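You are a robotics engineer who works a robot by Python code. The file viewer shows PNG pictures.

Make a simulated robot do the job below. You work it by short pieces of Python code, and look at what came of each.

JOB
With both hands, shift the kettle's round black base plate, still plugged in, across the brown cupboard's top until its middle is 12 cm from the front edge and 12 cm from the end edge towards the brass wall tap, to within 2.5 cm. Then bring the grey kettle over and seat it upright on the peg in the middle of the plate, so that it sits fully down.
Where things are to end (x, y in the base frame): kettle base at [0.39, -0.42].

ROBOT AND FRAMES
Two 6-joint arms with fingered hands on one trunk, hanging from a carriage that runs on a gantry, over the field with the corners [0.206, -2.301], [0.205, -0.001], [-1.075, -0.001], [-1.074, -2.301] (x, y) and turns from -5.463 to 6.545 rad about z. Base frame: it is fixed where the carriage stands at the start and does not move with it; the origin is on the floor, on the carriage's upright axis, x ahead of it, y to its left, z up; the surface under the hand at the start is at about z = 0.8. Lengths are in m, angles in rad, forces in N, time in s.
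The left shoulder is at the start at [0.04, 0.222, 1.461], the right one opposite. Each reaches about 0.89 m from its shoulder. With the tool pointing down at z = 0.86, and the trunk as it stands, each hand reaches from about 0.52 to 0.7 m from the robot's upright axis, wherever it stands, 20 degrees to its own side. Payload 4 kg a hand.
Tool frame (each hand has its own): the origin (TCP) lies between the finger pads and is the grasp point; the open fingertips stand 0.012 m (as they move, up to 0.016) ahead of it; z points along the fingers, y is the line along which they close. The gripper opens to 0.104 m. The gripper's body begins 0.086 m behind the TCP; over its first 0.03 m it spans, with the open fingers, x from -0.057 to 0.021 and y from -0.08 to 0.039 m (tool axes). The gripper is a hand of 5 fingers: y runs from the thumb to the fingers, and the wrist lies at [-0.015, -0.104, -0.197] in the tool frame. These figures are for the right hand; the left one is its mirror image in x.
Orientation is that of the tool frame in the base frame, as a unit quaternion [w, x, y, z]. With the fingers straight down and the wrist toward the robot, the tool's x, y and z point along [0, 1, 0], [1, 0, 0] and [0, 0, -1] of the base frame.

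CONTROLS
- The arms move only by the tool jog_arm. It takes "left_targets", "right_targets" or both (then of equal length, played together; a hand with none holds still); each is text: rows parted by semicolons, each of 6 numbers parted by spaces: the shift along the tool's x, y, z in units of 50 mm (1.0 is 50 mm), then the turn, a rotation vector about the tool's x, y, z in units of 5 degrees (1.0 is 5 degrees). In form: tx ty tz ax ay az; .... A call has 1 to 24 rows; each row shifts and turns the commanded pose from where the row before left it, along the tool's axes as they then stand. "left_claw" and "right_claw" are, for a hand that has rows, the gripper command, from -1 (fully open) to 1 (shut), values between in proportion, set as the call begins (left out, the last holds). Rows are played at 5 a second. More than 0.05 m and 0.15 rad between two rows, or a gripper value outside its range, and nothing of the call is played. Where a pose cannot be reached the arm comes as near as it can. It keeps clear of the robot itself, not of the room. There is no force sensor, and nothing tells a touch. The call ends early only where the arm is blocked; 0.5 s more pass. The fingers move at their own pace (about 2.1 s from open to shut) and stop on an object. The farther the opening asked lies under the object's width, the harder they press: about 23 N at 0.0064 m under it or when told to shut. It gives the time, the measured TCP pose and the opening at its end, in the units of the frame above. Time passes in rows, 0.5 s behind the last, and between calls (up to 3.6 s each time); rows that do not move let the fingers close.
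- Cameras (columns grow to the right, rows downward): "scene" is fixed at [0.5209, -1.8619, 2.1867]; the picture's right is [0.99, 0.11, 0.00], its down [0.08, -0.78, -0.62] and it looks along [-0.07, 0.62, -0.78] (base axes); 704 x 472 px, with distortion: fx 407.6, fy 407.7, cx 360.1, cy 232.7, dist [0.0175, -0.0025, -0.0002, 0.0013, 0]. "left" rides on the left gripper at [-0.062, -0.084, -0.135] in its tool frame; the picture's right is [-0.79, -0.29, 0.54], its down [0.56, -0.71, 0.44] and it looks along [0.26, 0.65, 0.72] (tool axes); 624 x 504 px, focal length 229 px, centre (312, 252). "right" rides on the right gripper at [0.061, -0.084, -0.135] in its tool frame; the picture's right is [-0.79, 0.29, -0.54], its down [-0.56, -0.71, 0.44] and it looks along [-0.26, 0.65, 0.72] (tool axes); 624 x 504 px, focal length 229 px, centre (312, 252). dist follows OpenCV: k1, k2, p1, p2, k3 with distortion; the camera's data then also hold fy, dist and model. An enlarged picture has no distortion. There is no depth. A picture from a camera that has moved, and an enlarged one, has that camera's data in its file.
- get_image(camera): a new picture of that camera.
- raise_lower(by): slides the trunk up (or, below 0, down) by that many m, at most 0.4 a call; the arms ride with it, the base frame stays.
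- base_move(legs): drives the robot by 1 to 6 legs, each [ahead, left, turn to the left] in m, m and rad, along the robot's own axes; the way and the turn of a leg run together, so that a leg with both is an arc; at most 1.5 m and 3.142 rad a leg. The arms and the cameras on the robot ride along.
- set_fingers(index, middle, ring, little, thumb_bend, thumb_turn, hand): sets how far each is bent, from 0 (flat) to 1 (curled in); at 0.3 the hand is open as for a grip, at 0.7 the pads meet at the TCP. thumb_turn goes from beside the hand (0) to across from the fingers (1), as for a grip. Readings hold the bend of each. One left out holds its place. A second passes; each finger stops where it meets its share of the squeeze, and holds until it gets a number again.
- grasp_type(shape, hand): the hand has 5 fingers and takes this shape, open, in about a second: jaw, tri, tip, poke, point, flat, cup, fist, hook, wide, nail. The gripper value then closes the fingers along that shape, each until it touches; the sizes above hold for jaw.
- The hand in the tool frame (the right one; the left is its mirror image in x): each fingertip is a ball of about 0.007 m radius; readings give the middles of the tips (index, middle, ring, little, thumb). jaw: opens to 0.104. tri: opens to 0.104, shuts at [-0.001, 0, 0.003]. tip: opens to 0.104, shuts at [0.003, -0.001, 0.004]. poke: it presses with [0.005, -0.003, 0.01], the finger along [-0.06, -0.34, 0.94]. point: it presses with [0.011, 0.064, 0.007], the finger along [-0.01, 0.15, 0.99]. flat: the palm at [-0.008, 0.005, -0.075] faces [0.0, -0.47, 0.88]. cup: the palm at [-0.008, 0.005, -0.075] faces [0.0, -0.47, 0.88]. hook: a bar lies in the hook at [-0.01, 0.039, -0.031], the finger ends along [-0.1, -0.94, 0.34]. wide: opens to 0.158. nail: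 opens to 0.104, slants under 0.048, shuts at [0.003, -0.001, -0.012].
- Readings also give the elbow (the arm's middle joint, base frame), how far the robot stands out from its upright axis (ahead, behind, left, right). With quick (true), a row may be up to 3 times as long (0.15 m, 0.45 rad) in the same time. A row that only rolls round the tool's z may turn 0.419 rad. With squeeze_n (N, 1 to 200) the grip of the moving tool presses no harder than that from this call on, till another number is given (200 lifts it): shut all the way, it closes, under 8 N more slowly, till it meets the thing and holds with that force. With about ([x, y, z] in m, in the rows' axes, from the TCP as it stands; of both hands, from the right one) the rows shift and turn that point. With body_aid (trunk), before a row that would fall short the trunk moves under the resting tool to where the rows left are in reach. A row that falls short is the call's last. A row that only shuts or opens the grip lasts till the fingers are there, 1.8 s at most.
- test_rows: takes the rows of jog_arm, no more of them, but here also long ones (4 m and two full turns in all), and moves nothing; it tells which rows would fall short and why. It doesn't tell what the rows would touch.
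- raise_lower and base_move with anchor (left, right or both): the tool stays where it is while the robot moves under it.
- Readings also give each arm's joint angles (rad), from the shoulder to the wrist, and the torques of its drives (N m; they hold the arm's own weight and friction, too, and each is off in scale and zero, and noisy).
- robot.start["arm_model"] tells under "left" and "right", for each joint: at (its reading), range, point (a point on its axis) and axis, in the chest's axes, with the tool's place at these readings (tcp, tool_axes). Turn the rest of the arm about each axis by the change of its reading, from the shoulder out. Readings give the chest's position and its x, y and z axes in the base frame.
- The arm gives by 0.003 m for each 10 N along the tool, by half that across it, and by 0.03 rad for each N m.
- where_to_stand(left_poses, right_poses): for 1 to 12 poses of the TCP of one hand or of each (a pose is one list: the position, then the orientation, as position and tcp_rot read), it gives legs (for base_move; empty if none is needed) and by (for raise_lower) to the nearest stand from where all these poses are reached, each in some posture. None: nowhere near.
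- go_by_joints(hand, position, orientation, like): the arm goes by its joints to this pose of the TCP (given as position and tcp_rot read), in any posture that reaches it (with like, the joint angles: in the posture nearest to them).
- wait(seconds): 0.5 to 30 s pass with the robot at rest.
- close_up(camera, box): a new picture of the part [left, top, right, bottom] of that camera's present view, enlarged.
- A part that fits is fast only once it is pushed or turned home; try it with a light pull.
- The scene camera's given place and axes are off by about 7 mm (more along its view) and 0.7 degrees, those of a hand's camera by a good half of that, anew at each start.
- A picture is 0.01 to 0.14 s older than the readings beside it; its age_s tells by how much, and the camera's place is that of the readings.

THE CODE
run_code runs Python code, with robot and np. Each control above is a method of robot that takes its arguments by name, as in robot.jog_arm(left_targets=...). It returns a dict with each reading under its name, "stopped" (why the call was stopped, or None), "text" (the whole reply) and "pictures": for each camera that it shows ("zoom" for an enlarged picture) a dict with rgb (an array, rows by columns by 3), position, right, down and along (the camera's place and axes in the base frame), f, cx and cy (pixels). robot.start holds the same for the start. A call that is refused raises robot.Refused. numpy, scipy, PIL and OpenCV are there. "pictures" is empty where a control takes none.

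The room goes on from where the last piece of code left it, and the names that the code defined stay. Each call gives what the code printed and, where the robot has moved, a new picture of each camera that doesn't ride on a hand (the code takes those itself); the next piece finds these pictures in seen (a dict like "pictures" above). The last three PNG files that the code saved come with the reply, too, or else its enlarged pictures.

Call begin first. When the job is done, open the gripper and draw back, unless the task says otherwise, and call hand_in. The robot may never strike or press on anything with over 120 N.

Request:
begin()

```text
The code runs in /workdir/runs/start0.
t: 0.0
left_position: [0.4853, 0.3864, 1.041]
left_tcp_rot: [0.0, 0.707, 0.707, -0.001]
left_grip_width: 0.1035
left_shape: jaw
left_bend: [0.3, 0.3, 0.3, 0.3, 0.3, 0.98]
left_fingertips: [[-0.0102, 0.0585, 0.0026], [0.0103, 0.0591, 0.0042], [0.0311, 0.0587, 0.0001], [0.0551, 0.0551, -0.0185], [0.0005, -0.0588, 0.0018]]
left_joint angles: [0.019, 0.463, 0.0, 1.932, 0.387, -1.272, 0.166]
left_joint torques: [10.21, 8.05, 0.06, 7.1, -1.05, 0.7, 0.1]
left_elbow: [0.0746, 0.3748, 1.1521]
right_position: [0.3935, -0.4985, 1.0218]
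right_tcp_rot: [-0.001, 0.707, 0.707, 0.0]
right_grip_width: 0.1036
right_shape: jaw
right_bend: [0.3, 0.3, 0.3, 0.3, 0.3, 0.98]
right_fingertips: [[0.0101, 0.0593, 0.0031], [-0.0097, 0.0589, 0.0044], [-0.0314, 0.0592, 0.0001], [-0.0546, 0.0552, -0.0181], [-0.0003, -0.0596, 0.0021]]
right_joint angles: [-0.588, 1.173, 0.0, 1.948, 0.579, -0.59, 0.653]
right_joint torques: [4.86, 12.75, 0.34, 2.76, -0.94, 0.53, 0.09]
right_elbow: [-0.0089, -0.5396, 1.3331]
trunk travel left (down, up): [-0.634, 0.166]
robot x, y, heading: [-0.0028, -0.0032, -0.002]
stands out: [0.563, 0.094, 0.45, 0.616]
chest position: [0.0001, -0.001, 1.4606]
chest axes: [[1.0, 0.0, 0.0], [0.0, 1.0, 0.0], [0.0, 0.0, 1.0]]
at 0 s; pictures: scene
```

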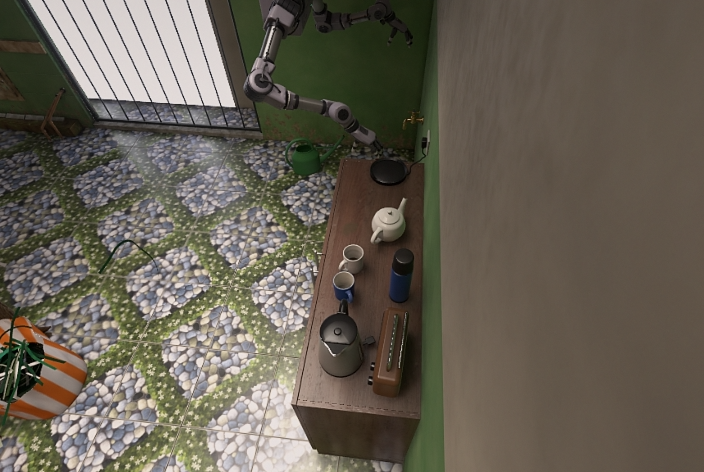

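```python
import numpy as np, json
from PIL import Image
print(robot.start.keys())
for k,v in robot.start.items():
    if k not in('pictures','text'): print(k, v)
print(robot.start['pictures']['scene'].keys())
print({k:v for k,v in robot.start['pictures']['scene'].items() if k!='rgb'})
a=robot.close_up(camera='scene',box=[330,100,450,220])
b=robot.close_up(camera='scene',box=[280,270,440,430])
c=robot.close_up(camera='scene',box=[300,170,440,310])
print(a['text'])
```

```text
dict_keys(['stopped', 'text', 't', 'left_position', 'left_tcp_rot', 'left_grip_width', 'left_shape', 'left_bend', 'left_fingertips', 'left_joint angles', 'left_joint torques', 'left_elbow', 'right_position', 'right_tcp_rot', 'right_grip_width', 'right_shape', 'right_bend', 'right_fingertips', 'right_joint angles', 'right_joint torques', 'right_elbow', 'trunk travel left (down, up)', 'robot x, y, heading', 'stands out', 'chest position', 'chest axes', 'pictures', 'arm_model'])
stopped None
t 0.0
left_position [0.4853, 0.3864, 1.041]
left_tcp_rot [0.0, 0.707, 0.707, -0.001]
left_grip_width 0.1035
left_shape jaw
left_bend [0.3, 0.3, 0.3, 0.3, 0.3, 0.98]
left_fingertips [[-0.0102, 0.0585, 0.0026], [0.0103, 0.0591, 0.0042], [0.0311, 0.0587, 0.0001], [0.0551, 0.0551, -0.0185], [0.0005, -0.0588, 0.0018]]
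left_joint angles [0.019, 0.463, 0.0, 1.932, 0.387, -1.272, 0.166]
left_joint torques [10.21, 8.05, 0.06, 7.1, -1.05, 0.7, 0.1]
left_elbow [0.0746, 0.3748, 1.1521]
right_position [0.3935, -0.4985, 1.0218]
right_tcp_rot [-0.001, 0.707, 0.707, 0.0]
right_grip_width 0.1036
right_shape jaw
right_bend [0.3, 0.3, 0.3, 0.3, 0.3, 0.98]
right_fingertips [[0.0101, 0.0593, 0.0031], [-0.0097, 0.0589, 0.0044], [-0.0314, 0.0592, 0.0001], [-0.0546, 0.0552, -0.0181], [-0.0003, -0.0596, 0.0021]]
right_joint angles [-0.588, 1.173, 0.0, 1.948, 0.579, -0.59, 0.653]
right_joint torques [4.86, 12.75, 0.34, 2.76, -0.94, 0.53, 0.09]
right_elbow [-0.0089, -0.5396, 1.3331]
trunk travel left (down, up) [-0.634, 0.166]
robot x, y, heading [-0.0028, -0.0032, -0.002]
stands out [0.563, 0.094, 0.45, 0.616]
chest position [0.0001, -0.001, 1.4606]
chest axes [[1.0, 0.0, 0.0], [0.0, 1.0, 0.0], [0.0, 0.0, 1.0]]
arm_model {'left': {'at': [0.0185, 0.46251, 0.0, 1.93173, 0.38746, -1.27322, 0.16563], 'range': [[-1.15192, 2.96706], [-0.40143, 2.56563], [0.0, 0.0], [0.03491, 2.51327], [-2.86234, 2.86234], [-2.00713, 2.00713], [-3.00197, 3.00197]], 'point': [[0.04, 0.1524, 0.0], [0.04, 0.223, 0.0], [0.0417, 0.2691, -0.0924], [0.076, 0.3766, -0.3073], [0.179, 0.3736, -0.2995], [0.3825, 0.4022, -0.2233], [0.4156, 0.4022, -0.2672]], 'axis': [[0.0, -1.0, 0.0], [0.9998, 0.0, 0.0185], [0.0, 0.0, 0.0], [0.0083, -0.8949, -0.4462], [-0.9295, 0.1576, -0.3334], [-0.1317, -0.9863, -0.0992], [-0.6019, 0.0, 0.7986]], 'slides': [False, False, False, False, False, False, False], 'tcp': [0.4869, 0.3872, -0.4205], 'tool_axes': [[-0.0001, 1.0, 0.0], [1.0, 0.0001, 0.0001], [0.0001, 0.0, -1.0]]}, 'right': {'at': [-0.58818, 1.17304, 0.0, 1.94726, 0.5798, -0.5901, 0.65345], 'range': [[-1.15192, 2.96706], [-0.40143, 2.56563], [0.0, 0.0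], [0.03491, 2.51327], [-2.86234, 2.86234], [-2.00713, 2.00713], [-3.00197, 3.00197]], 'point': [[0.04, -0.1523, 0.0], [0.04, -0.223, 0.0], [0.0178, -0.3182, -0.0333], [-0.0088, -0.5402, -0.1277], [0.0787, -0.5327, -0.1822], [0.2882, -0.5112, -0.2428], [0.3213, -0.5111, -0.2867]], 'axis': [[0.0, -1.0, 0.0], [-0.832, 0.0, 0.5548], [0.0, 0.0, 0.0], [0.5115, -0.3874, 0.767], [0.8527, 0.339, -0.3975], [0.486, -0.7938, 0.3656], [0.6019, 0.0007, -0.7986]], 'slides': [False, False, False, False, False, False, False], 'tcp': [0.3927, -0.496, -0.4401], 'tool_axes': [[-0.0007, 1.0, 0.0003], [1.0, 0.0007, 0.0001], [0.0001, 0.0003, -1.0]]}}
dict_keys(['position', 'right', 'down', 'along', 'f', 'cx', 'cy', 'fy', 'dist', 'model', 'age_s', 'rgb'])
{'position': array([ 0.5209, -1.8619,  2.1867]), 'right': array([0.9942, 0.1075, 0.    ]), 'down': array([ 0.084 , -0.7765, -0.6245]), 'along': array([-0.0672,  0.6209, -0.781 ]), 'f': 407.6, 'cx': 360.1, 'cy': 232.7, 'fy': 407.7, 'dist': array([ 0.0175, -0.0025, -0.0002,  0.0013,  0.    ]), 'model': 'radial', 'age_s': 0.124}
3.96 times; it has an f, cx and cy of its own
at 0 s; pictures: 002_zoom.png, 003_zoom.png, 004_zoom.png
```

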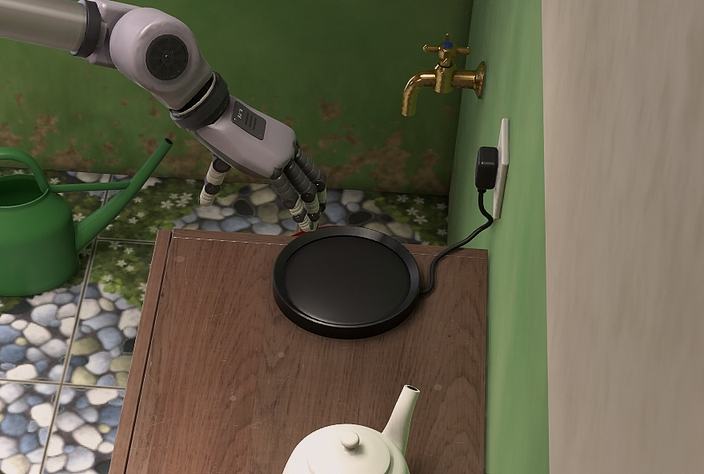

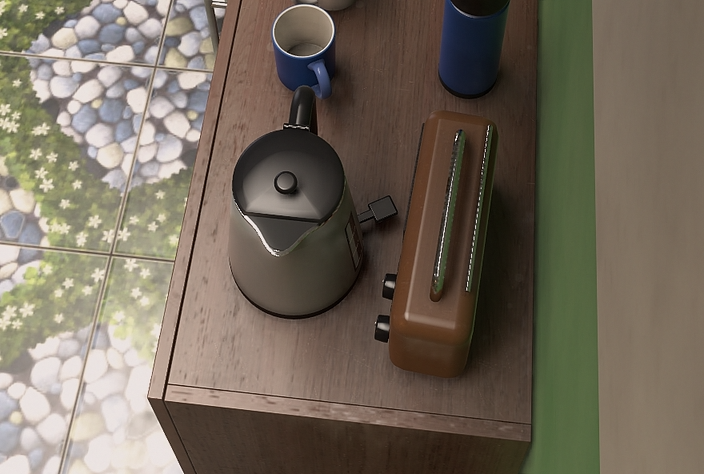

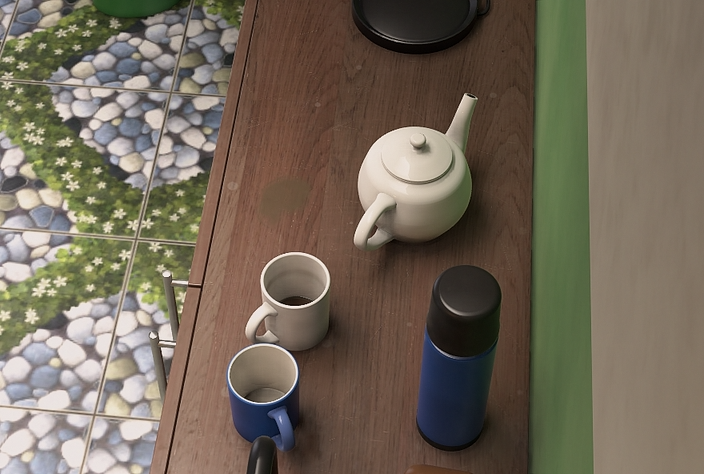

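```python
import cv2
def save(p,name,scale=1):
    im=Image.fromarray(p['rgb'])
    if scale!=1: im=im.resize((int(im.width*scale),int(im.height*scale)),Image.LANCZOS)
    im.save(name)
def ray(p,u,v):
    if 'dist' in p and p.get('dist') is not None and np.any(p['dist']):
        K=np.array([[p['f'],0,p['cx']],[0,p.get('fy',p['f']),p['cy']],[0,0,1.]])
        x,y=cv2.undistortPoints(np.array([[[u,v]]],float),K,np.array(p['dist'],float))[0,0]
    else:
        x=(u-p['cx'])/p['f']; y=(v-p['cy'])/p.get('fy',p['f'])
    d=x*np.array(p['right'])+y*np.array(p['down'])+np.array(p['along'])
    return np.array(p['position']),d/np.linalg.norm(d)
def bp(p,u,v,z):
    o,d=ray(p,u,v); return o+d*(z-o[2])/d[2]
def proj(p,P):
    q=np.array(P)-np.array(p['position'])
    R=np.array([p['right'],p['down'],p['along']])
    c=R@q
    x,y=c[0]/c[2],c[1]/c[2]
    if p.get('dist') is not None:
        k1,k2,p1,p2,k3=p['dist']; r2=x*x+y*y
        f=1+k1*r2+k2*r2*r2+k3*r2**3
        x,y=x*f+2*p1*x*y+p2*(r2+2*x*x), y*f+p1*(r2+2*y*y)+2*p2*x*y
    return np.array([p['cx']+p['f']*x,p['cy']+p.get('fy',p['f'])*y])
def tri(obs):
    A=np.zeros((3,3));b=np.zeros(3)
    for p,u,v in obs:
        o,d=ray(p,u,v);M=np.eye(3)-np.outer(d,d);A+=M;b+=M@o
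    X=np.linalg.solve(A,b)
    return X,[np.round(proj(p,X)-[u,v],1) for p,u,v in obs]
np.set_printoptions(precision=4,suppress=True)
za=a['pictures']['zoom'];zb=b['pictures']['zoom'];zc=c['pictures']['zoom']
for n,(p,u,v) in dict(FL=(za,158,230),FR=(za,488,250),NL=(zb,148,398),NR=(zb,531,425),plate=(za,347,282),kettle=(zb,296,262)).items():
    print(n,bp(p,u,v,0.8))
r=robot.get_image(camera='right');l=robot.get_image(camera='left')
pr0=r['pictures']['right'];pl0=l['pictures']['left']
print({k:v for k,v in pr0.items() if k!='rgb'})
save(pr0,'r.png',1.5);save(pl0,'l.png',1.5)
```

```text
FL [ 0.2522 -0.2882  0.8   ]
FR [ 0.6755 -0.2808  0.8   ]
NL [ 0.2556 -1.4941  0.8   ]
NR [ 0.6737 -1.4771  0.8   ]
plate [ 0.5006 -0.3594  0.8   ]
kettle [ 0.396  -1.3248  0.8   ]
{'position': array([ 0.3085, -0.434 ,  1.1551]), 'right': array([ 0.289 , -0.7888,  0.5424]), 'down': array([-0.7054, -0.5585, -0.4365]), 'along': array([ 0.6473, -0.2565, -0.7178]), 'f': 229.3, 'cx': 312.0, 'cy': 252.0, 'age_s': 0.048}
at 0 s; pictures: r.png, l.png
```

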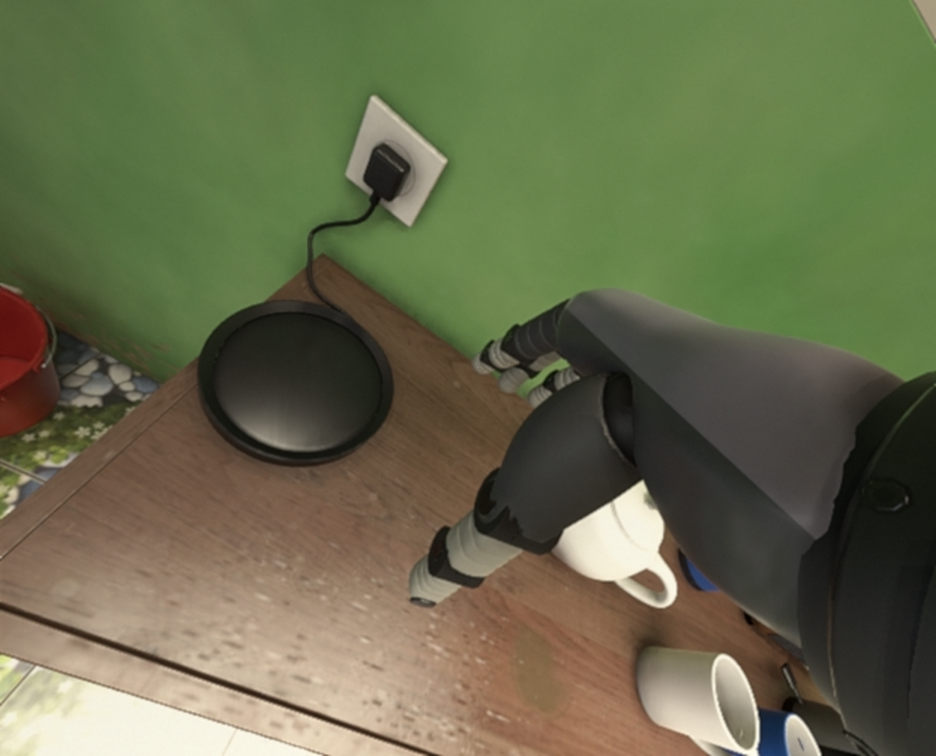

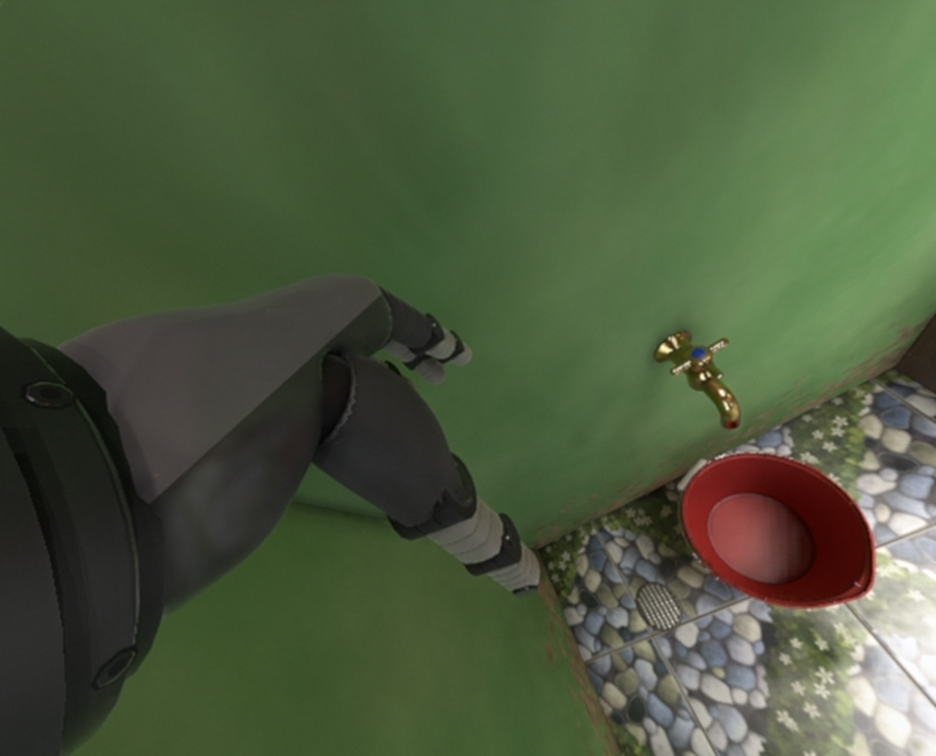

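```python
z1=robot.close_up(camera='right',box=[120,170,280,330])['pictures']['zoom']
z2=robot.close_up(camera='scene',box=[360,145,430,195])['pictures']['zoom']
def gam(p,name,g=0.5):
    im=(255*(p['rgb']/255.)**g).astype(np.uint8);Image.fromarray(im).save(name)
gam(z1,'z1.png');gam(z2,'z2.png')
print({k:v for k,v in z1.items() if k!='rgb'},z1['rgb'].shape)
```

```text
{'position': array([ 0.3085, -0.434 ,  1.1551]), 'right': array([ 0.289 , -0.7888,  0.5424]), 'down': array([-0.7054, -0.5585, -0.4365]), 'along': array([ 0.6473, -0.2565, -0.7178]), 'f': 722.3, 'cx': 664.8, 'cy': 258.3, 'age_s': 0.048} (504, 624, 3)
at 0 s; pictures: z1.png, z2.png
```

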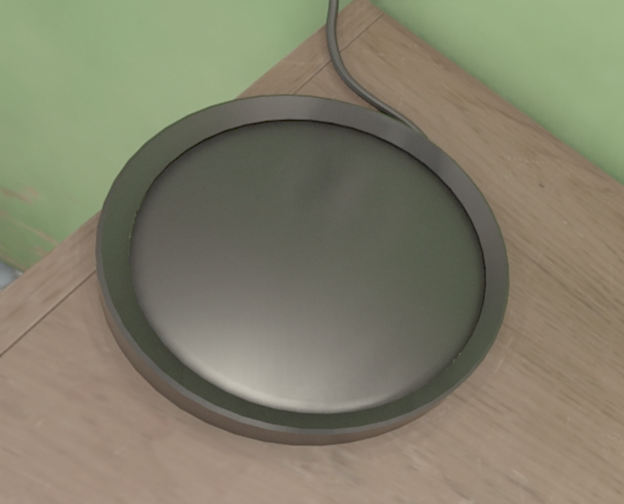

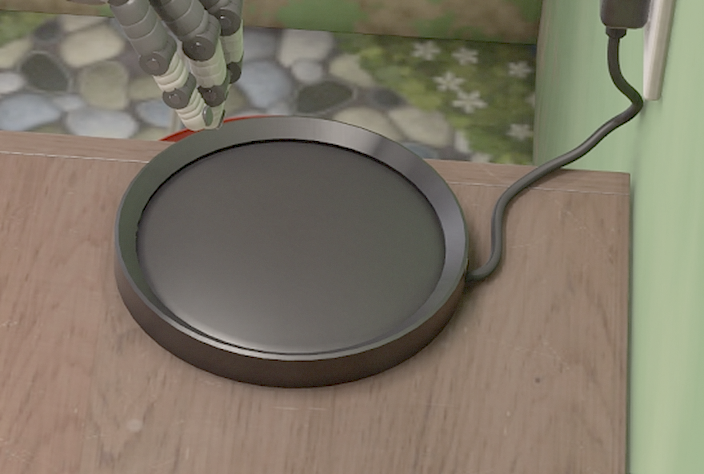

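```python
from scipy.optimize import least_squares
# rim top outer edge points
p1=[(97,255),(112,185),(160,135),(220,104),(290,95),(360,104),(430,140),(485,195),(509,270),(495,335),(440,393),(380,422),(320,430),(250,421),(180,388),(125,330)]
p2=[(116,228),(135,180),(190,135),(270,115),(350,126),(420,162),(460,210),(468,250),(450,298),(400,340),(300,362),(220,353),(160,320),(125,275)]
def circ_res(x,obs):
    res=[]
    for p,pts in obs:
        for u,v in pts:
            P=bp(p,u,v,x[2]);res.append(np.hypot(P[0]-x[0],P[1]-x[1])-x[3])
    return np.array(res)
s=least_squares(circ_res,[.5,-.37,.82,.09],args=([(z1,p1),(z2,p2)],));print(s.x,np.abs(s.fun).max())
for z in(.82,.83):
  for ob in([(z1,p1)],[(z2,p2)]):
    s=least_squares(lambda x:circ_res([x[0],x[1],z,x[2]],ob),[.5,-.37,.09]);print(z,s.x,np.abs(s.fun).max())
print(tri([(z2,629,173),(pr0,324/1.5,255/1.5)]))
print('edge',[bp(pr0,u/1.5,v/1.5,.8) for u,v in[(324,255),(195,362),(0,520),(470,358),(0,655),(370,755),(0,605),(430,752)]])
print('plug',tri([(za,485,190),(pr0,375/1.5,200/1.5)]))
print('cordbend',tri([(za,492,221),(pr0,362/1.5,220/1.5)]))
print(bp(z2,470,275,.81))
print('teapot lid',bp(zc,417,140,.93),'spout',bp(zc,470,96,.91))
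```

```text
[ 0.4918 -0.3912  0.8343  0.0884] 0.012447187296291684
0.82 [ 0.4921 -0.3942  0.0891] 0.0016319708147052997
0.82 [ 0.499  -0.3698  0.0919] 0.002552226210535885
0.83 [ 0.4866 -0.3954  0.0865] 0.0015832697850642757
0.83 [ 0.4992 -0.3807  0.0912] 0.0025335516803373648
(array([ 0.6666, -0.3036,  0.8069]), [array([-14. ,  19.7]), array([-0.3, -6.7])])
edge [array([ 0.659 , -0.3109,  0.8   ]), array([ 0.4504, -0.3095,  0.8   ]), array([ 0.3004, -0.3068,  0.8   ]), array([ 0.664 , -0.5518,  0.8   ]), array([ 0.2468, -0.3619,  0.8   ]), array([ 0.2538, -0.6033,  0.8   ]), array([ 0.2654, -0.3427,  0.8   ]), array([ 0.2655, -0.6542,  0.8   ])]
plug (array([ 0.6518, -0.3387,  0.9306]), [array([-4.1,  8. ]), array([-0.4, -7.5])])
cordbend (array([ 0.6674, -0.3321,  0.8834]), [array([-2.8,  4.8]), array([-0.2, -4.1])])
[ 0.5927 -0.3779  0.81  ]
teapot lid [ 0.5199 -0.7382  0.93  ] spout [ 0.5821 -0.6385  0.91  ]
at 0 s; pictures: none, as the robot has not moved
```

```python
from scipy.spatial.transform import Rotation as Rot, Slerp
AM=robot.start['arm_model']
S=dict(robot.start)
def upd(r):
    global S
    for k,v in r.items():
        if k not in('pictures',): S[k]=v
    if r.get('stopped'): print('STOPPED:',r['stopped'])
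    return r
def q2R(q): return Rot.from_quat([q[1],q[2],q[3],q[0]]).as_matrix()
def R2q(R):
    q=Rot.from_matrix(R).as_quat(); return [float(q[3]),float(q[0]),float(q[1]),float(q[2])]
def pose(h): return np.array(S[h+'_position']),q2R(S[h+'_tcp_rot'])
def fk(h,q,full=False):
    m=AM[h];R=np.eye(3);t=np.zeros(3);pts=[]
    for i in range(7):
        p=np.array(m['point'][i]);pts.append(R@p+t)
        a=np.array(m['axis'][i]);n=np.linalg.norm(a)
        if n<.5: continue
        Ri=Rot.from_rotvec(a/n*(q[i]-m['at'][i])).as_matrix()
        t=R@(p-Ri@p)+t;R=R@Ri
    P=R@np.array(m['tcp'])+t;Rt=R@np.array(m['tool_axes']).T
    return (P,Rt,pts) if full else (P,Rt)
IDX=[0,1,3,4,5,6]
def ik(h,P,R,chest,head=0.,q0=None):
    Rc=Rot.from_euler('z',head).as_matrix()
    Pl=Rc.T@(np.array(P)-np.array(chest));Rl=Rc.T@R
    rg=np.array(AM[h]['range'])[IDX]
    if q0 is None:q0=S[h+'_joint angles']
    def f(x):
        q=np.zeros(7);q[IDX]=x;p,r=fk(h,q)
        return np.r_[p-Pl,0.2*Rot.from_matrix(r@Rl.T).as_rotvec()]
    s=least_squares(f,np.clip(np.array(q0)[IDX],rg[:,0]+1e-3,rg[:,1]-1e-3),bounds=(rg[:,0],rg[:,1]))
    q=np.zeros(7);q[IDX]=s.x
    return q,np.linalg.norm(s.fun),np.min(np.minimum(s.x-rg[:,0],rg[:,1]-s.x))
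RD=np.array([[0,1,0],[1,0,0],[0,0,-1.]]).T
def Rz(d):return Rot.from_euler('z',d,degrees=True).as_matrix()
def Ry(d):return Rot.from_euler('y',d,degrees=True).as_matrix()
def Rx(d):return Rot.from_euler('x',d,degrees=True).as_matrix()
print('tap',tri([(za,408,113),(pl0,733/1.5,424/1.5)]),tri([(za,447,44),(pl0,698/1.5,353/1.5)]))
for bx in(0,-.05,-.1):
 for cz in(1.35,1.46):
  for yaw in(0,30,45,60,90):
    out=[]
    for cx in(.49,.39):
      Pp=np.array([cx,-.4,.825])+Rz(yaw)@np.array([-.083,0,0])
      q,e,mg=ik('right',Pp,Rz(yaw)@RD,[bx,-.4,cz]);out.append((round(e,3),round(mg,2),np.round(q[IDX],2)))
    print(bx,cz,yaw,out)
```

```text
tap (array([0.56  , 0.2007, 0.639 ]), [array([-5.2,  1.1]), array([-3.6, -3. ])]) (array([0.6087, 0.2028, 0.7645]), [array([-4.3,  1.6]), array([-3.3, -2.4])])
0 1.35 0 [(np.float64(0.099), np.float64(0.0), array([-0.12, -0.4 ,  1.72,  0.06, -1.05, -0.25])), (np.float64(0.115), np.float64(0.0), array([-0.45, -0.4 ,  1.98,  0.29, -0.98, -0.46]))]
0 1.35 30 [(np.float64(0.037), np.float64(0.0), array([-0.09, -0.4 ,  1.78,  0.12, -1.2 , -0.7 ])), (np.float64(0.054), np.float64(0.0), array([-0.38, -0.4 ,  2.03,  0.28, -1.2 , -0.84]))]
0 1.35 45 [(np.float64(0.008), np.float64(0.0), array([-0.03, -0.4 ,  1.76,  0.12, -1.3 , -0.9 ])), (np.float64(0.027), np.float64(0.0), array([-0.3 , -0.4 ,  2.01,  0.25, -1.34, -1.01]))]
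0 1.35 60 [(np.float64(0.0), np.float64(0.08), array([ 0.08, -0.32,  1.68,  0.24, -1.44, -1.07])), (np.float64(0.004), np.float64(0.0), array([-0.2 , -0.4 ,  1.97,  0.21, -1.49, -1.18]))]
0 1.35 90 [(np.float64(0.0), np.float64(0.21), array([ 0.36, -0.19,  1.35,  0.47, -1.66, -1.45])), (np.float64(0.0), np.float64(0.13), array([ 0.06, -0.27,  1.73,  0.39, -1.77, -1.47]))]
0 1.46 0 [(np.float64(0.064), np.float64(0.0), array([-0.07, -0.4 ,  1.25, -0.18, -0.57, -0.07])), (np.float64(0.082), np.float64(0.0), array([-0.38, -0.4 ,  1.55,  0.19, -0.55, -0.46]))]
0 1.46 30 [(np.float64(0.005), np.float64(0.0), array([-0.07, -0.4 ,  1.4 , -0.  , -0.79, -0.67])), (np.float64(0.023), np.float64(0.0), array([-0.35, -0.4 ,  1.65,  0.19, -0.81, -0.87]))]
0 1.46 45 [(np.float64(0.0), np.float64(0.08), array([ 0.  , -0.32,  1.39,  0.19, -0.95, -0.93])), (np.float64(0.0), np.float64(0.01), array([-0.28, -0.39,  1.65,  0.18, -0.97, -1.05]))]
0 1.46 60 [(np.float64(0.0), np.float64(0.17), array([ 0.12, -0.23,  1.29,  0.36, -1.11, -1.17])), (np.float64(0.0), np.float64(0.11), array([-0.17, -0.29,  1.6 ,  0.32, -1.15, -1.23]))]
0 1.46 90 [(np.float64(0.0), np.float64(0.25), array([ 0.48, -0.15,  0.82,  0.53, -1.29, -1.65])), (np.float64(0.0), np.float64(0.21), array([ 0.1 , -0.19,  1.34,  0.46, -1.45, -1.61]))]
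-0.05 1.35 0 [(np.float64(0.087), np.float64(0.0), array([ 0.04, -0.4 ,  1.55, -0.04, -1.03, -0.14])), (np.float64(0.108), np.float64(0.0), array([-0.28, -0.4 ,  1.86,  0.17, -1.03, -0.35]))]
-0.05 1.35 30 [(np.float64(0.025), np.float64(0.0), array([ 0.05, -0.4 ,  1.62,  0.04, -1.16, -0.63])), (np.float64(0.046), np.float64(0.0), array([-0.23, -0.4 ,  1.91,  0.2 , -1.21, -0.76]))]
-0.05 1.35 45 [(np.float64(0.0), np.float64(0.02), array([ 0.11, -0.38,  1.6 ,  0.09, -1.26, -0.84])), (np.float64(0.019), np.float64(0.0), array([-0.16, -0.4 ,  1.89,  0.18, -1.33, -0.95]))]
-0.05 1.35 60 [(np.float64(0.0), np.float64(0.13), array([ 0.23, -0.27,  1.5 ,  0.28, -1.39, -1.03])), (np.float64(0.0), np.float64(0.03), array([-0.06, -0.37,  1.84,  0.21, -1.47, -1.12]))]
-0.05 1.35 90 [(np.float64(0.0), np.float64(0.24), array([ 0.54, -0.17,  1.07,  0.5 , -1.56, -1.48])), (np.float64(0.0), np.float64(0.17), array([ 0.21, -0.23,  1.56,  0.43, -1.73, -1.45]))]
-0.05 1.46 0 [(np.float64(0.04), np.float64(0.0), array([ 0.02, -0.4 ,  0.84, -1.44, -0.28,  1.16])), (np.float64(0.075), np.float64(0.0), array([-0.23, -0.4 ,  1.42,  0.01, -0.58, -0.27]))]
-0.05 1.46 30 [(np.float64(0.0), np.float64(0.02), array([ 0.07, -0.38,  1.24, -0.04, -0.76, -0.58])), (np.float64(0.015), np.float64(0.0), array([-0.21, -0.4 ,  1.54,  0.09, -0.81, -0.77]))]
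-0.05 1.46 45 [(np.float64(0.0), np.float64(0.12), array([ 0.16, -0.28,  1.21,  0.21, -0.92, -0.9 ])), (np.float64(0.0), np.float64(0.05), array([-0.14, -0.35,  1.53,  0.18, -0.97, -0.98]))]
-0.05 1.46 60 [(np.float64(0.0), np.float64(0.2), array([ 0.29, -0.2 ,  1.07,  0.4 , -1.05, -1.17])), (np.float64(0.0), np.float64(0.14), array([-0.03, -0.26,  1.47,  0.34, -1.14, -1.19]))]
-0.05 1.46 90 [(np.float64(0.01), np.float64(0.26), array([ 0.78, -0.13,  0.29,  0.62, -1.06, -1.79])), (np.float64(0.0), np.float64(0.23), array([ 0.27, -0.17,  1.13,  0.49, -1.39, -1.61]))]
-0.1 1.35 0 [(np.float64(0.073), np.float64(0.0), array([ 0.2 , -0.4 ,  1.35, -0.15, -0.98, -0.03])), (np.float64(0.099), np.float64(0.0), array([-0.12, -0.4 ,  1.72,  0.06, -1.05, -0.25]))]
-0.1 1.35 30 [(np.float64(0.011), np.float64(0.0), array([ 0.19, -0.4 ,  1.45, -0.03, -1.09, -0.56])), (np.float64(0.037), np.float64(0.0), array([-0.09, -0.4 ,  1.78,  0.12, -1.2 , -0.7 ]))]
-0.1 1.35 45 [(np.float64(0.0), np.float64(0.07), array([ 0.26, -0.33,  1.42,  0.13, -1.21, -0.79])), (np.float64(0.008), np.float64(0.0), array([-0.03, -0.4 ,  1.76,  0.12, -1.3 , -0.9 ]))]
-0.1 1.35 60 [(np.float64(0.0), np.float64(0.17), array([ 0.38, -0.23,  1.29,  0.32, -1.32, -1.02])), (np.float64(0.0), np.float64(0.08), array([ 0.08, -0.32,  1.68,  0.24, -1.44, -1.07]))]
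-0.1 1.35 90 [(np.float64(0.0), np.float64(0.26), array([ 0.8 , -0.14,  0.62,  0.56, -1.38, -1.57])), (np.float64(0.0), np.float64(0.21), array([ 0.36, -0.19,  1.35,  0.47, -1.66, -1.45]))]
-0.1 1.46 0 [(np.float64(0.025), np.float64(0.0), array([ 0.24, -0.4 ,  0.67, -1.13, -0.39,  0.93])), (np.float64(0.064), np.float64(0.0), array([-0.07, -0.4 ,  1.25, -0.18, -0.57, -0.07]))]
-0.1 1.46 30 [(np.float64(0.0), np.float64(0.06), array([ 0.24, -0.34,  1.03, -0.02, -0.71, -0.53])), (np.float64(0.005), np.float64(0.0), array([-0.07, -0.4 ,  1.4 , -0.  , -0.79, -0.67]))]
-0.1 1.46 45 [(np.float64(0.0), np.float64(0.15), array([ 0.34, -0.25,  0.97,  0.26, -0.84, -0.88])), (np.float64(0.0), np.float64(0.08), array([ 0.  , -0.32,  1.39,  0.19, -0.95, -0.93]))]
-0.1 1.46 60 [(np.float64(0.0), np.float64(0.22), array([ 0.51, -0.18,  0.75,  0.47, -0.94, -1.21])), (np.float64(0.0), np.float64(0.17), array([ 0.12, -0.23,  1.29,  0.36, -1.11, -1.17]))]
-0.1 1.46 90 [(np.float64(0.039), np.float64(0.25), array([ 0.81, -0.14,  0.29,  0.61, -0.99, -1.78])), (np.float64(0.0), np.float64(0.25), array([ 0.48, -0.15,  0.82,  0.53, -1.29, -1.65]))]
at 0 s; pictures: none, as the robot has not moved
```

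```python
def show(keys=('position','tcp_rot','grip_width','bend','joint angles','joint torques')):
    for h in('left','right'):
        print(h,*[f"{k}={S[h+'_'+k]}" for k in keys])
    print('base',S['robot x, y, heading'],'chest',S['chest position'],'t',S['t'])
upd(robot.raise_lower(by=0.06))
upd(robot.base_move(legs=[[-0.02,-0.40,0]]))
show()
```

```text
left position=[0.4656, -0.0089, 1.0986] tcp_rot=[0.0, 0.705, 0.71, 0.0] grip_width=0.1035 bend=[0.3, 0.3, 0.3, 0.3, 0.3, 0.98] joint angles=[0.017, 0.461, 0.0, 1.932, 0.386, -1.272, 0.166] joint torques=[10.14, 8.44, -0.06, 7.04, -0.95, 0.74, 0.15]
right position=[0.3763, -0.8921, 1.0805] tcp_rot=[0.0, 0.705, 0.709, 0.001] grip_width=0.1036 bend=[0.3, 0.3, 0.3, 0.3, 0.3, 0.98] joint angles=[-0.59, 1.173, 0.0, 1.946, 0.579, -0.588, 0.653] joint torques=[5.42, 12.32, 0.45, 3.14, -1.02, 0.45, 0.06]
base [-0.0173, -0.3988, 0.01] chest [-0.0192, -0.3992, 1.521] t 3.9
at 4 s; pictures: scene
```

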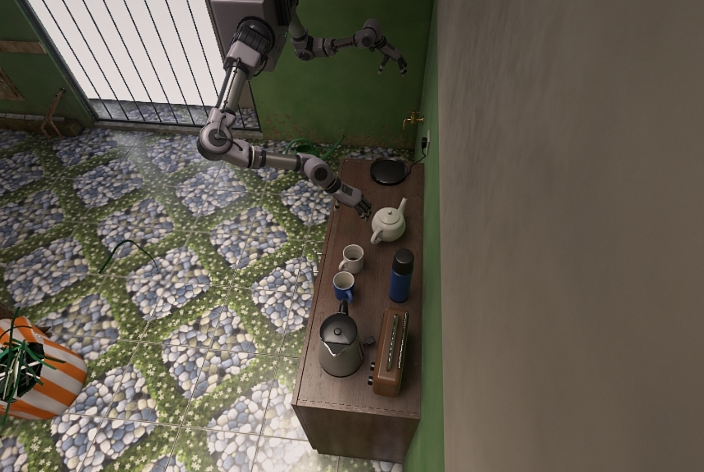

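```python
def mkrows(P0,R0,path):
    rows=[];P,R=P0,R0
    for Pn,Rn in path:
        d=R.T@(Pn-P)/0.05;a=np.degrees(Rot.from_matrix(R.T@Rn).as_rotvec())/5
        rows.append(' '.join('%.4f'%x for x in np.r_[d,a]));P,R=Pn,Rn
    return rows
def interp(P0,R0,P1,R1,n):
    rv=Rot.from_matrix(R0.T@R1).as_rotvec()
    return [(P0+(P1-P0)*k/n,R0@Rot.from_rotvec(rv*k/n).as_matrix()) for k in range(1,n+1)]
def plan(step=0.03,astep=0.12,**tg):
    n=1;T={}
    for h,(P,R) in tg.items():
        P0,R0=pose(h);P=P0 if P is None else np.array(P,float);R=R0 if R is None else R
        T[h]=(P0,R0,P,R)
        n=max(n,int(np.ceil(np.linalg.norm(P-P0)/step)),int(np.ceil(Rot.from_matrix(R0.T@R).magnitude()/astep)))
    return {h:mkrows(t[0],t[1],interp(*t,n)) for h,t in T.items()},n
def test(step=0.03,astep=0.12,**tg):
    rows,n=plan(step,astep,**tg)
    r=robot.test_rows(**{h+'_targets':'; '.join(v) for h,v in rows.items()});print(r['text']);return r
def move(step=0.03,astep=0.12,extra={},**tg):
    rows,n=plan(step,astep,**tg)
    for i in range(0,n,24):
        r=upd(robot.jog_arm(**{h+'_targets':'; '.join(v[i:i+24]) for h,v in rows.items()},**extra))
        if r.get('stopped'):break
    for h,(P,R) in tg.items():
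        P1,R1=pose(h)
        print(h,P1,'err',None if P is None else np.round(P1-P,4),None if R is None else np.round(np.degrees(Rot.from_matrix(R1@R.T).as_rotvec()),1))
    return r
def cam(c,name=None,scale=1.5):
    p=robot.get_image(camera=c)['pictures'][c]
    if name:save(p,name,scale)
    return p
def zoom(c,box,name=None,g=1.0):
    p=robot.close_up(camera=c,box=[int(x) for x in box])['pictures']['zoom']
    if name:gam(p,name,g)
    return p
pr1=cam('right','r.png');pl1=cam('left','l.png')
test(left=([.47,-.25,1.05],Rz(-70)@RD),right=([.44,-.55,1.06],Rz(70)@RD))
```

```text
every row is in reach
left fingertips at the last pose, as now bent (base frame): [[0.479, -0.308, 1.049], [0.499, -0.302, 1.048], [0.519, -0.294, 1.052], [0.54, -0.283, 1.07], [0.45, -0.194, 1.05]]
right fingertips at the last pose, as now bent (base frame): [[0.45, -0.492, 1.057], [0.47, -0.498, 1.056], [0.489, -0.505, 1.06], [0.511, -0.517, 1.078], [0.42, -0.606, 1.058]]
at 4 s; pictures: scene, r.png, l.png
```

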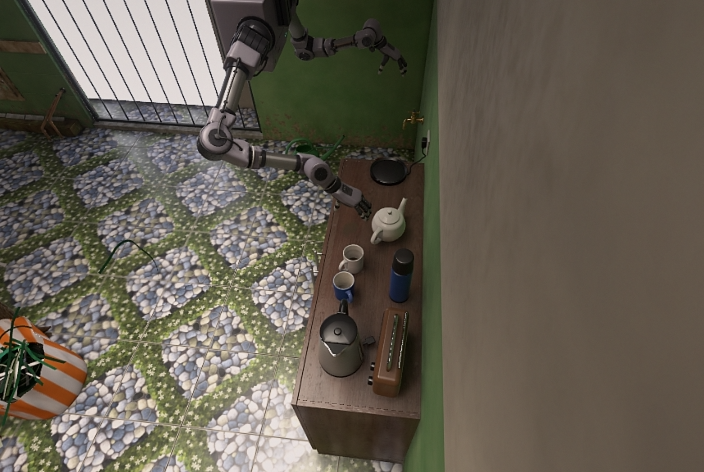

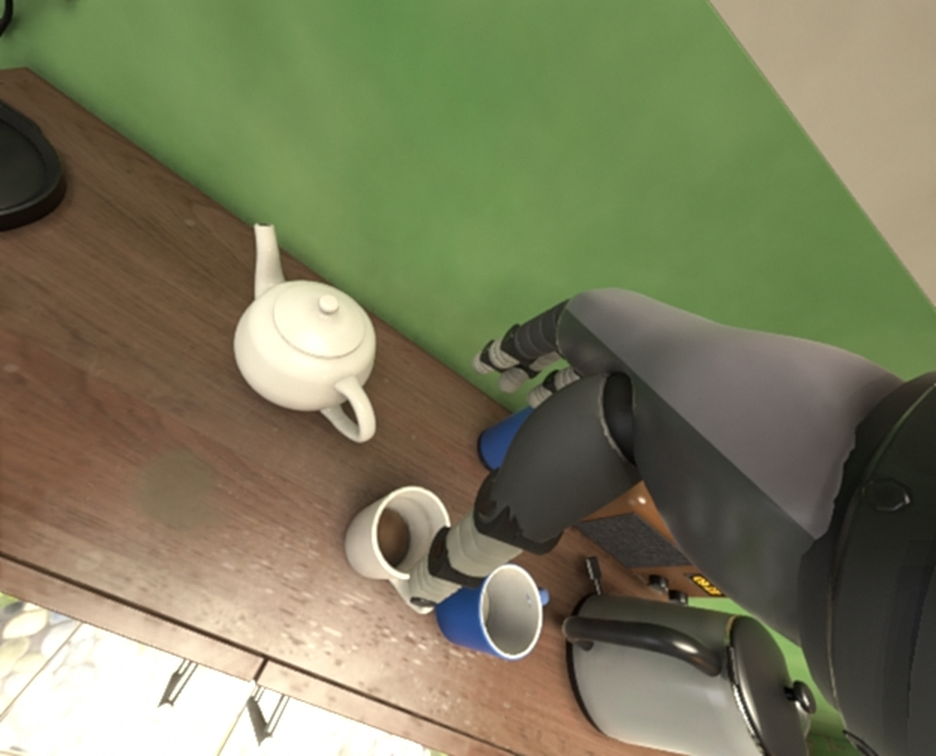

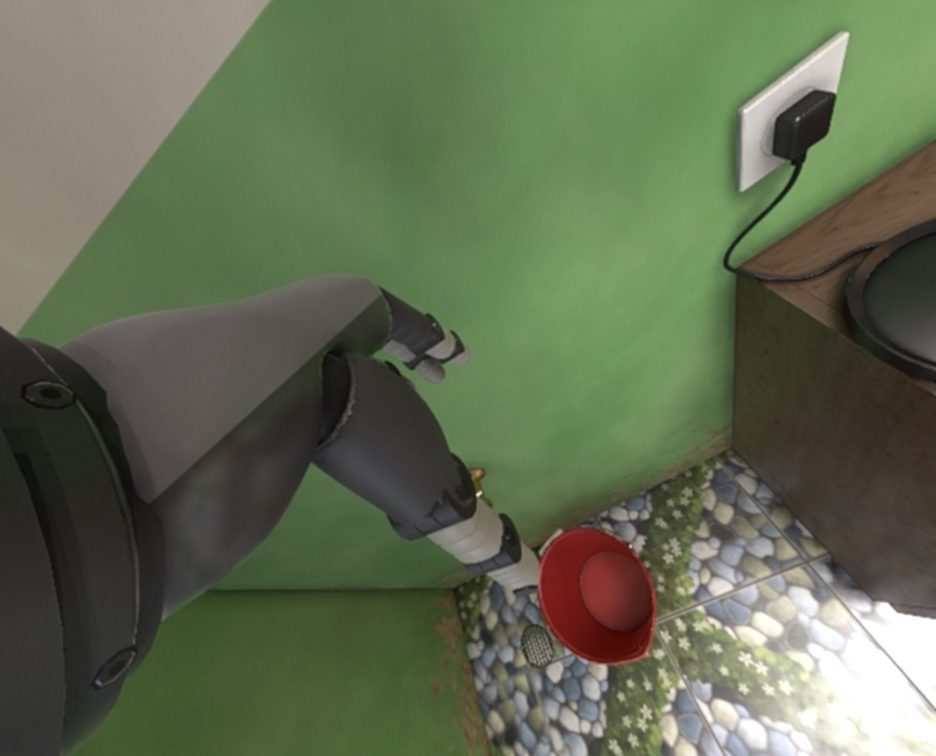

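```python
zk1=zoom('right',[360,360,560,504],'zk.png',0.7)
move(left=([.46,-.27,1.04],Rz(-70)@RD),right=([.45,-.53,1.06],Rz(70)@RD))
show()
pr2=cam('right','r.png');pl2=cam('left','l.png')
```

```text
left [ 0.4612 -0.27    1.0411] err [0.0012 0.     0.0011] [ 0.2  0.  -0.1]
right [ 0.4485 -0.5328  1.0577] err [-0.0015 -0.0028 -0.0023] [-0.2  0.3  0.3]
left position=[0.4612, -0.27, 1.0411] tcp_rot=[-0.002, 0.985, 0.173, 0.0] grip_width=0.1035 bend=[0.3, 0.3, 0.3, 0.3, 0.3, 0.98] joint angles=[0.232, -0.136, 0.0, 1.682, 0.466, -1.66, -1.11] joint torques=[13.26, -2.0, 0.01, 7.55, 0.04, 0.22, 0.14]
right position=[0.4485, -0.5328, 1.0577] tcp_rot=[-0.002, 0.171, 0.985, -0.002] grip_width=0.1037 bend=[0.3, 0.3, 0.3, 0.3, 0.3, 0.98] joint angles=[0.201, -0.119, 0.0, 1.789, 0.483, -1.724, -1.068] joint torques=[11.39, -0.5, 0.26, 6.96, 0.0, 0.36, 0.04]
base [-0.0173, -0.3993, 0.01] chest [-0.0188, -0.3976, 1.5205] t 7.4
at 7 s; pictures: scene, zk.png, r.png, l.png
```

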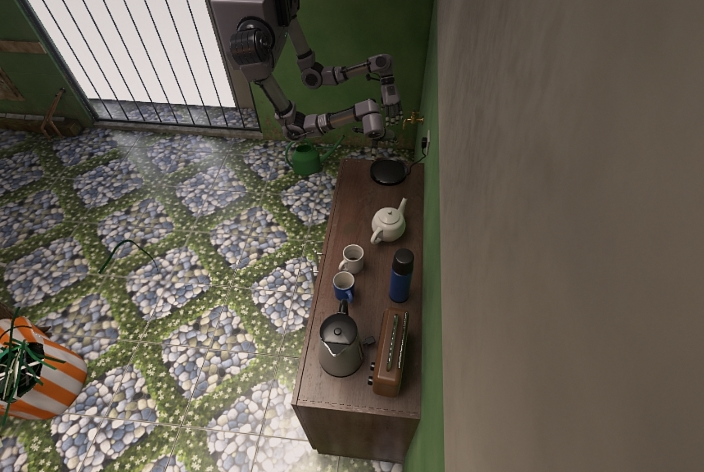

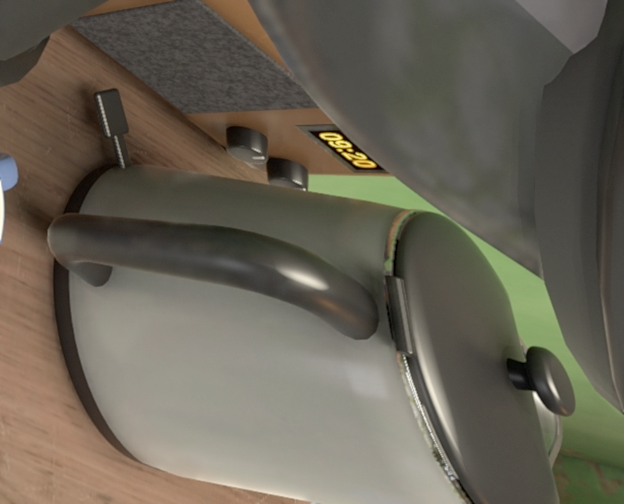

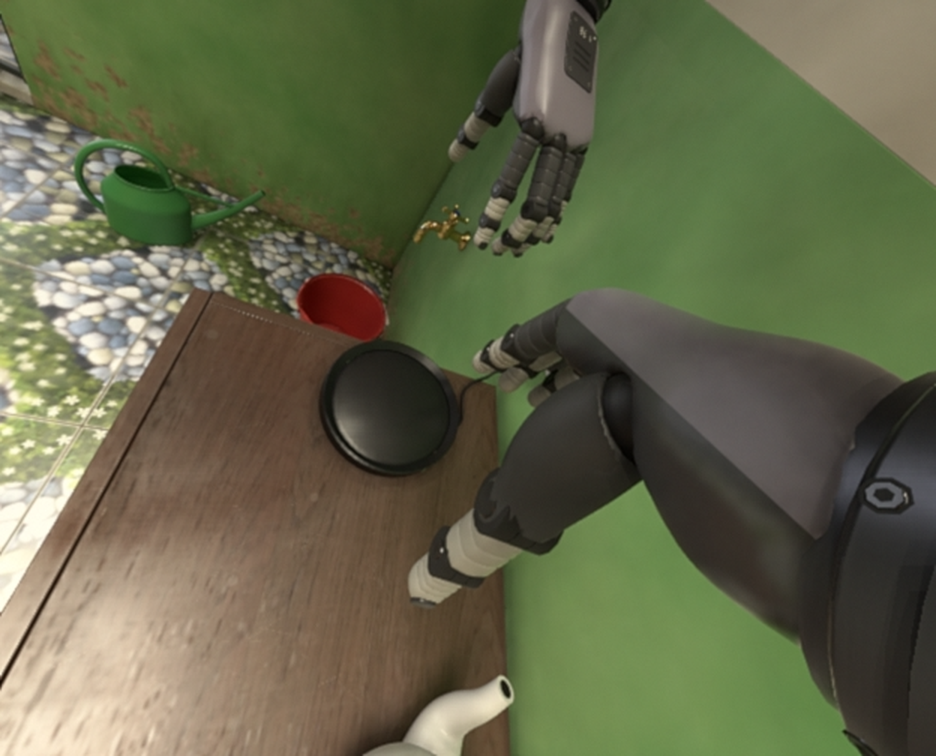

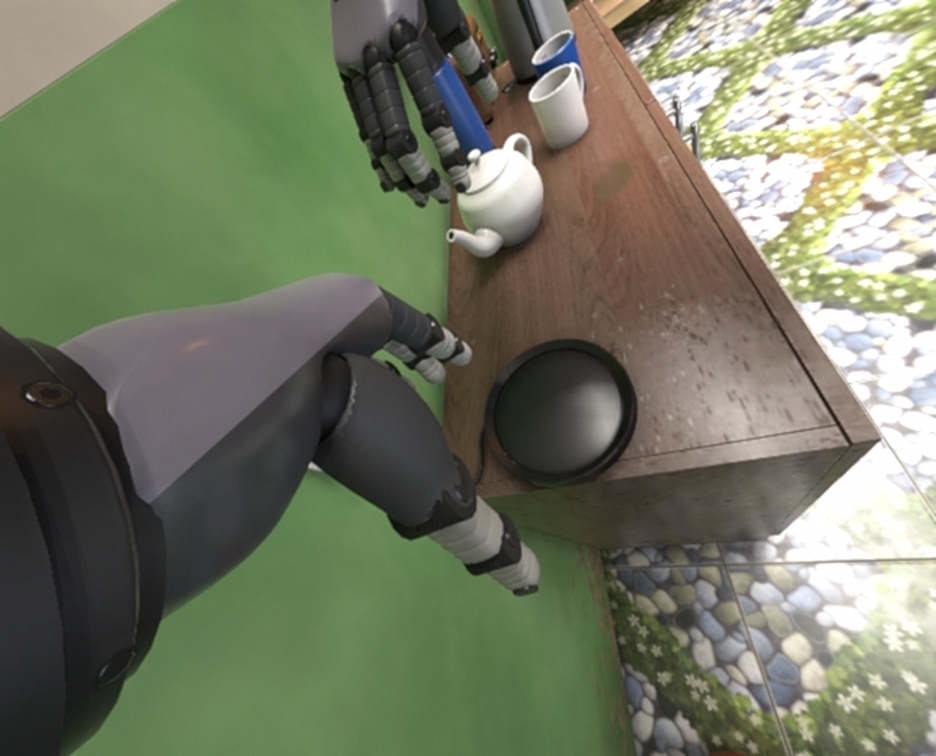

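```python
zr2=zoom('right',[195,215,325,325],'zr.png',0.55)
zl2=zoom('left',[305,215,440,335],'zl.png',0.55)
print('front corner',tri([(pr2,194/1.5,290/1.5),(pl2,880/1.5,439/1.5)]))
print('door seam',tri([(pr2,212/1.5,293/1.5),(pl2,852/1.5,444/1.5)]))
print('back corner',tri([(pr2,496/1.5,387/1.5),(pr0,324/1.5,255/1.5),(pr1,27/1.5,68/1.5),(pl1,737/1.5,270/1.5)]))
print('spout',tri([(pr2,506/1.5,690/1.5),(pr1,264/1.5,225/1.5),(pl2,451/1.5,236/1.5)]))
print('teapot knob',tri([(pr1,329/1.5,303/1.5),(pl2,474/1.5,154/1.5)]))
print('plug',tri([(pr0,375/1.5,200/1.5),(pl1,798/1.5,163/1.5)]))
```

```text
front corner (array([ 0.2493, -0.3082,  0.798 ]), [array([-2.5, -1.4]), array([-4.7,  0.7])])
door seam (array([ 0.2659, -0.3068,  0.8012]), [array([-2.3, -1.2]), array([-4.1,  0.6])])
back corner (array([ 0.6691, -0.3045,  0.7926]), [array([-1.6,  1.3]), array([-0.9, -1.9]), array([ 0.2, -0.6]), array([ 0.1, -0.7])])
spout (array([ 0.5761, -0.6609,  0.9118]), [array([-2.3,  3.5]), array([-0.8, -1.6]), array([-0.8,  0.8])])
teapot knob (array([ 0.511 , -0.77  ,  0.9452]), [array([ 0., -0.]), array([0., 0.])])
plug (array([ 0.6491, -0.3441,  0.9216]), [array([-0.3,  0.2]), array([-0.1, -0.4])])
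at 7 s; pictures: zr.png, zl.png
```

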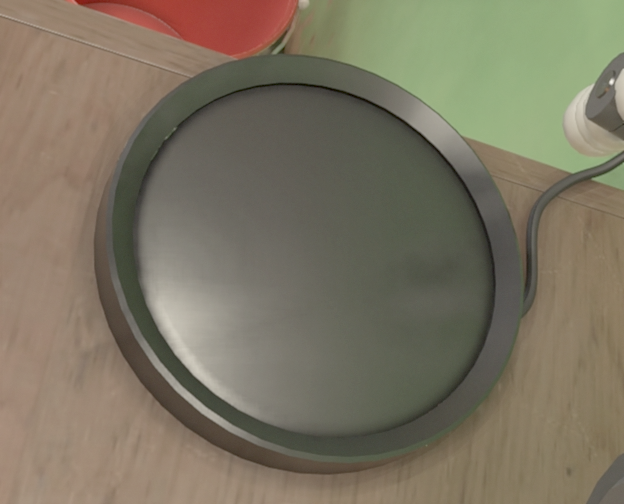

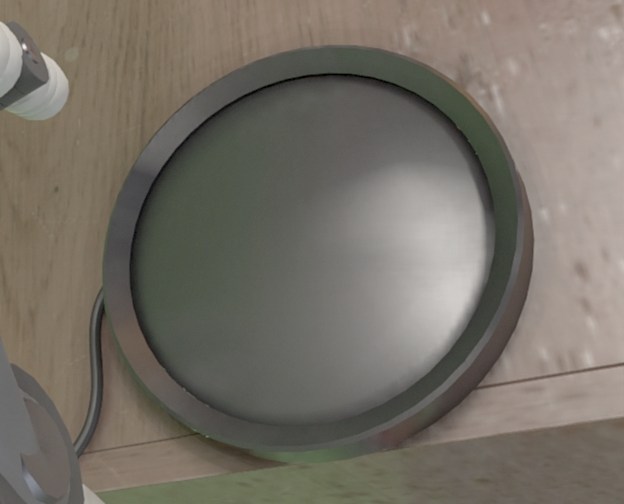

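```python
rimR=[(107,215),(120,165),(160,103),(215,68),(280,55),(350,65),(420,100),(480,160),(515,230),(523,290),(510,355),(470,412),(410,448),(340,462),(270,450),(200,412),(145,350),(113,280)]
rimL=[(103,270),(115,200),(160,128),(230,73),(330,45),(400,56),(470,98),(512,160),(524,230),(505,315),(460,385),(390,433),(300,453),(220,443),(160,400),(118,335)]
inR=[(134,235),(160,150),(215,100),(290,84),(370,103),(450,165),(490,245),(492,315),(460,385),(400,425),(330,437),(250,415),(180,355),(145,295)]
inL=[(131,270),(150,195),(200,125),(260,90),(330,74),(410,95),(470,150),(494,220),(480,300),(430,370),(350,418),(280,427),(200,400),(150,340)]
in1=[(131,260),(150,190),(210,137),(290,120),(380,137),(450,187),(484,255),(470,335),(410,392),(320,413),(230,393),(160,335)]
s=least_squares(circ_res,[.5,-.37,.82,.09],args=([(z1,p1),(zr2,rimR),(zl2,rimL)],));print('rim',s.x,np.abs(s.fun).max())
s=least_squares(circ_res,[.5,-.37,.82,.09],args=([(z1,in1),(zr2,inR),(zl2,inL)],));print('in',s.x,np.abs(s.fun).max())
for z in(.82,.83):
  for ob in([(z1,p1)],[(zr2,rimR)],[(zl2,rimL)]):
    s=least_squares(lambda x:circ_res([x[0],x[1],z,x[2]],ob),[.5,-.37,.09]);print(z,s.x,np.abs(s.fun).max())
# height of the outer wall from scene zoom and right zoom
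for p,top,bot in[(z2,(300,362),(300,387)),(z1,(320,430),(318,444))]:
    B=bp(p,*bot,.8);o,d=ray(p,*top);t=np.dot(B[:2]-o[:2],d[:2])/np.dot(d[:2],d[:2]);print(B,o+t*d)
# fingertip check of the cameras
for h,p in(('right',pr2),('left',pl2)):
    P,R=pose(h)
    print(h,[np.round(proj(p,P+R@np.array(t))*1.5) for t in S[h+'_fingertips']])
    o='left' if h=='right' else 'right';P,R=pose(o)
    print(' other',[np.round(proj(p,P+R@np.array(t))*1.5) for t in S[o+'_fingertips']])
```

```text
rim [ 0.4908 -0.393   0.824   0.0888] 0.00479810426283063
in [ 0.4908 -0.3931  0.8175  0.0779] 0.00461905701553493
0.82 [ 0.4921 -0.3942  0.0891] 0.0016319708147052997
0.82 [ 0.4961 -0.3898  0.09  ] 0.0010347983179992276
0.82 [ 0.4887 -0.3944  0.0903] 0.002076287477407554
0.83 [ 0.4866 -0.3954  0.0865] 0.0015832697850642757
0.83 [ 0.4926 -0.3951  0.0876] 0.0010072543480476315
0.83 [ 0.4855 -0.3893  0.0878] 0.0020180302605243283
[ 0.5106 -0.4585  0.8   ] [ 0.5096 -0.4585  0.8175]
[ 0.415 -0.441  0.8  ] [ 0.4152 -0.438   0.8178]
right [array([477., 361.]), array([501., 380.]), array([532., 396.]), array([581., 410.]), array([416., 585.])]
 other [array([478., 235.]), array([495., 242.]), array([514., 244.]), array([543., 232.]), array([453., 147.])]
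left [array([456., 360.]), array([431., 379.]), array([402., 396.]), array([351., 410.]), array([515., 583.])]
 other [array([460., 187.]), array([442., 196.]), array([420., 200.]), array([388., 187.]), array([489.,  93.])]
at 7 s; pictures: none, as the robot has not moved
```

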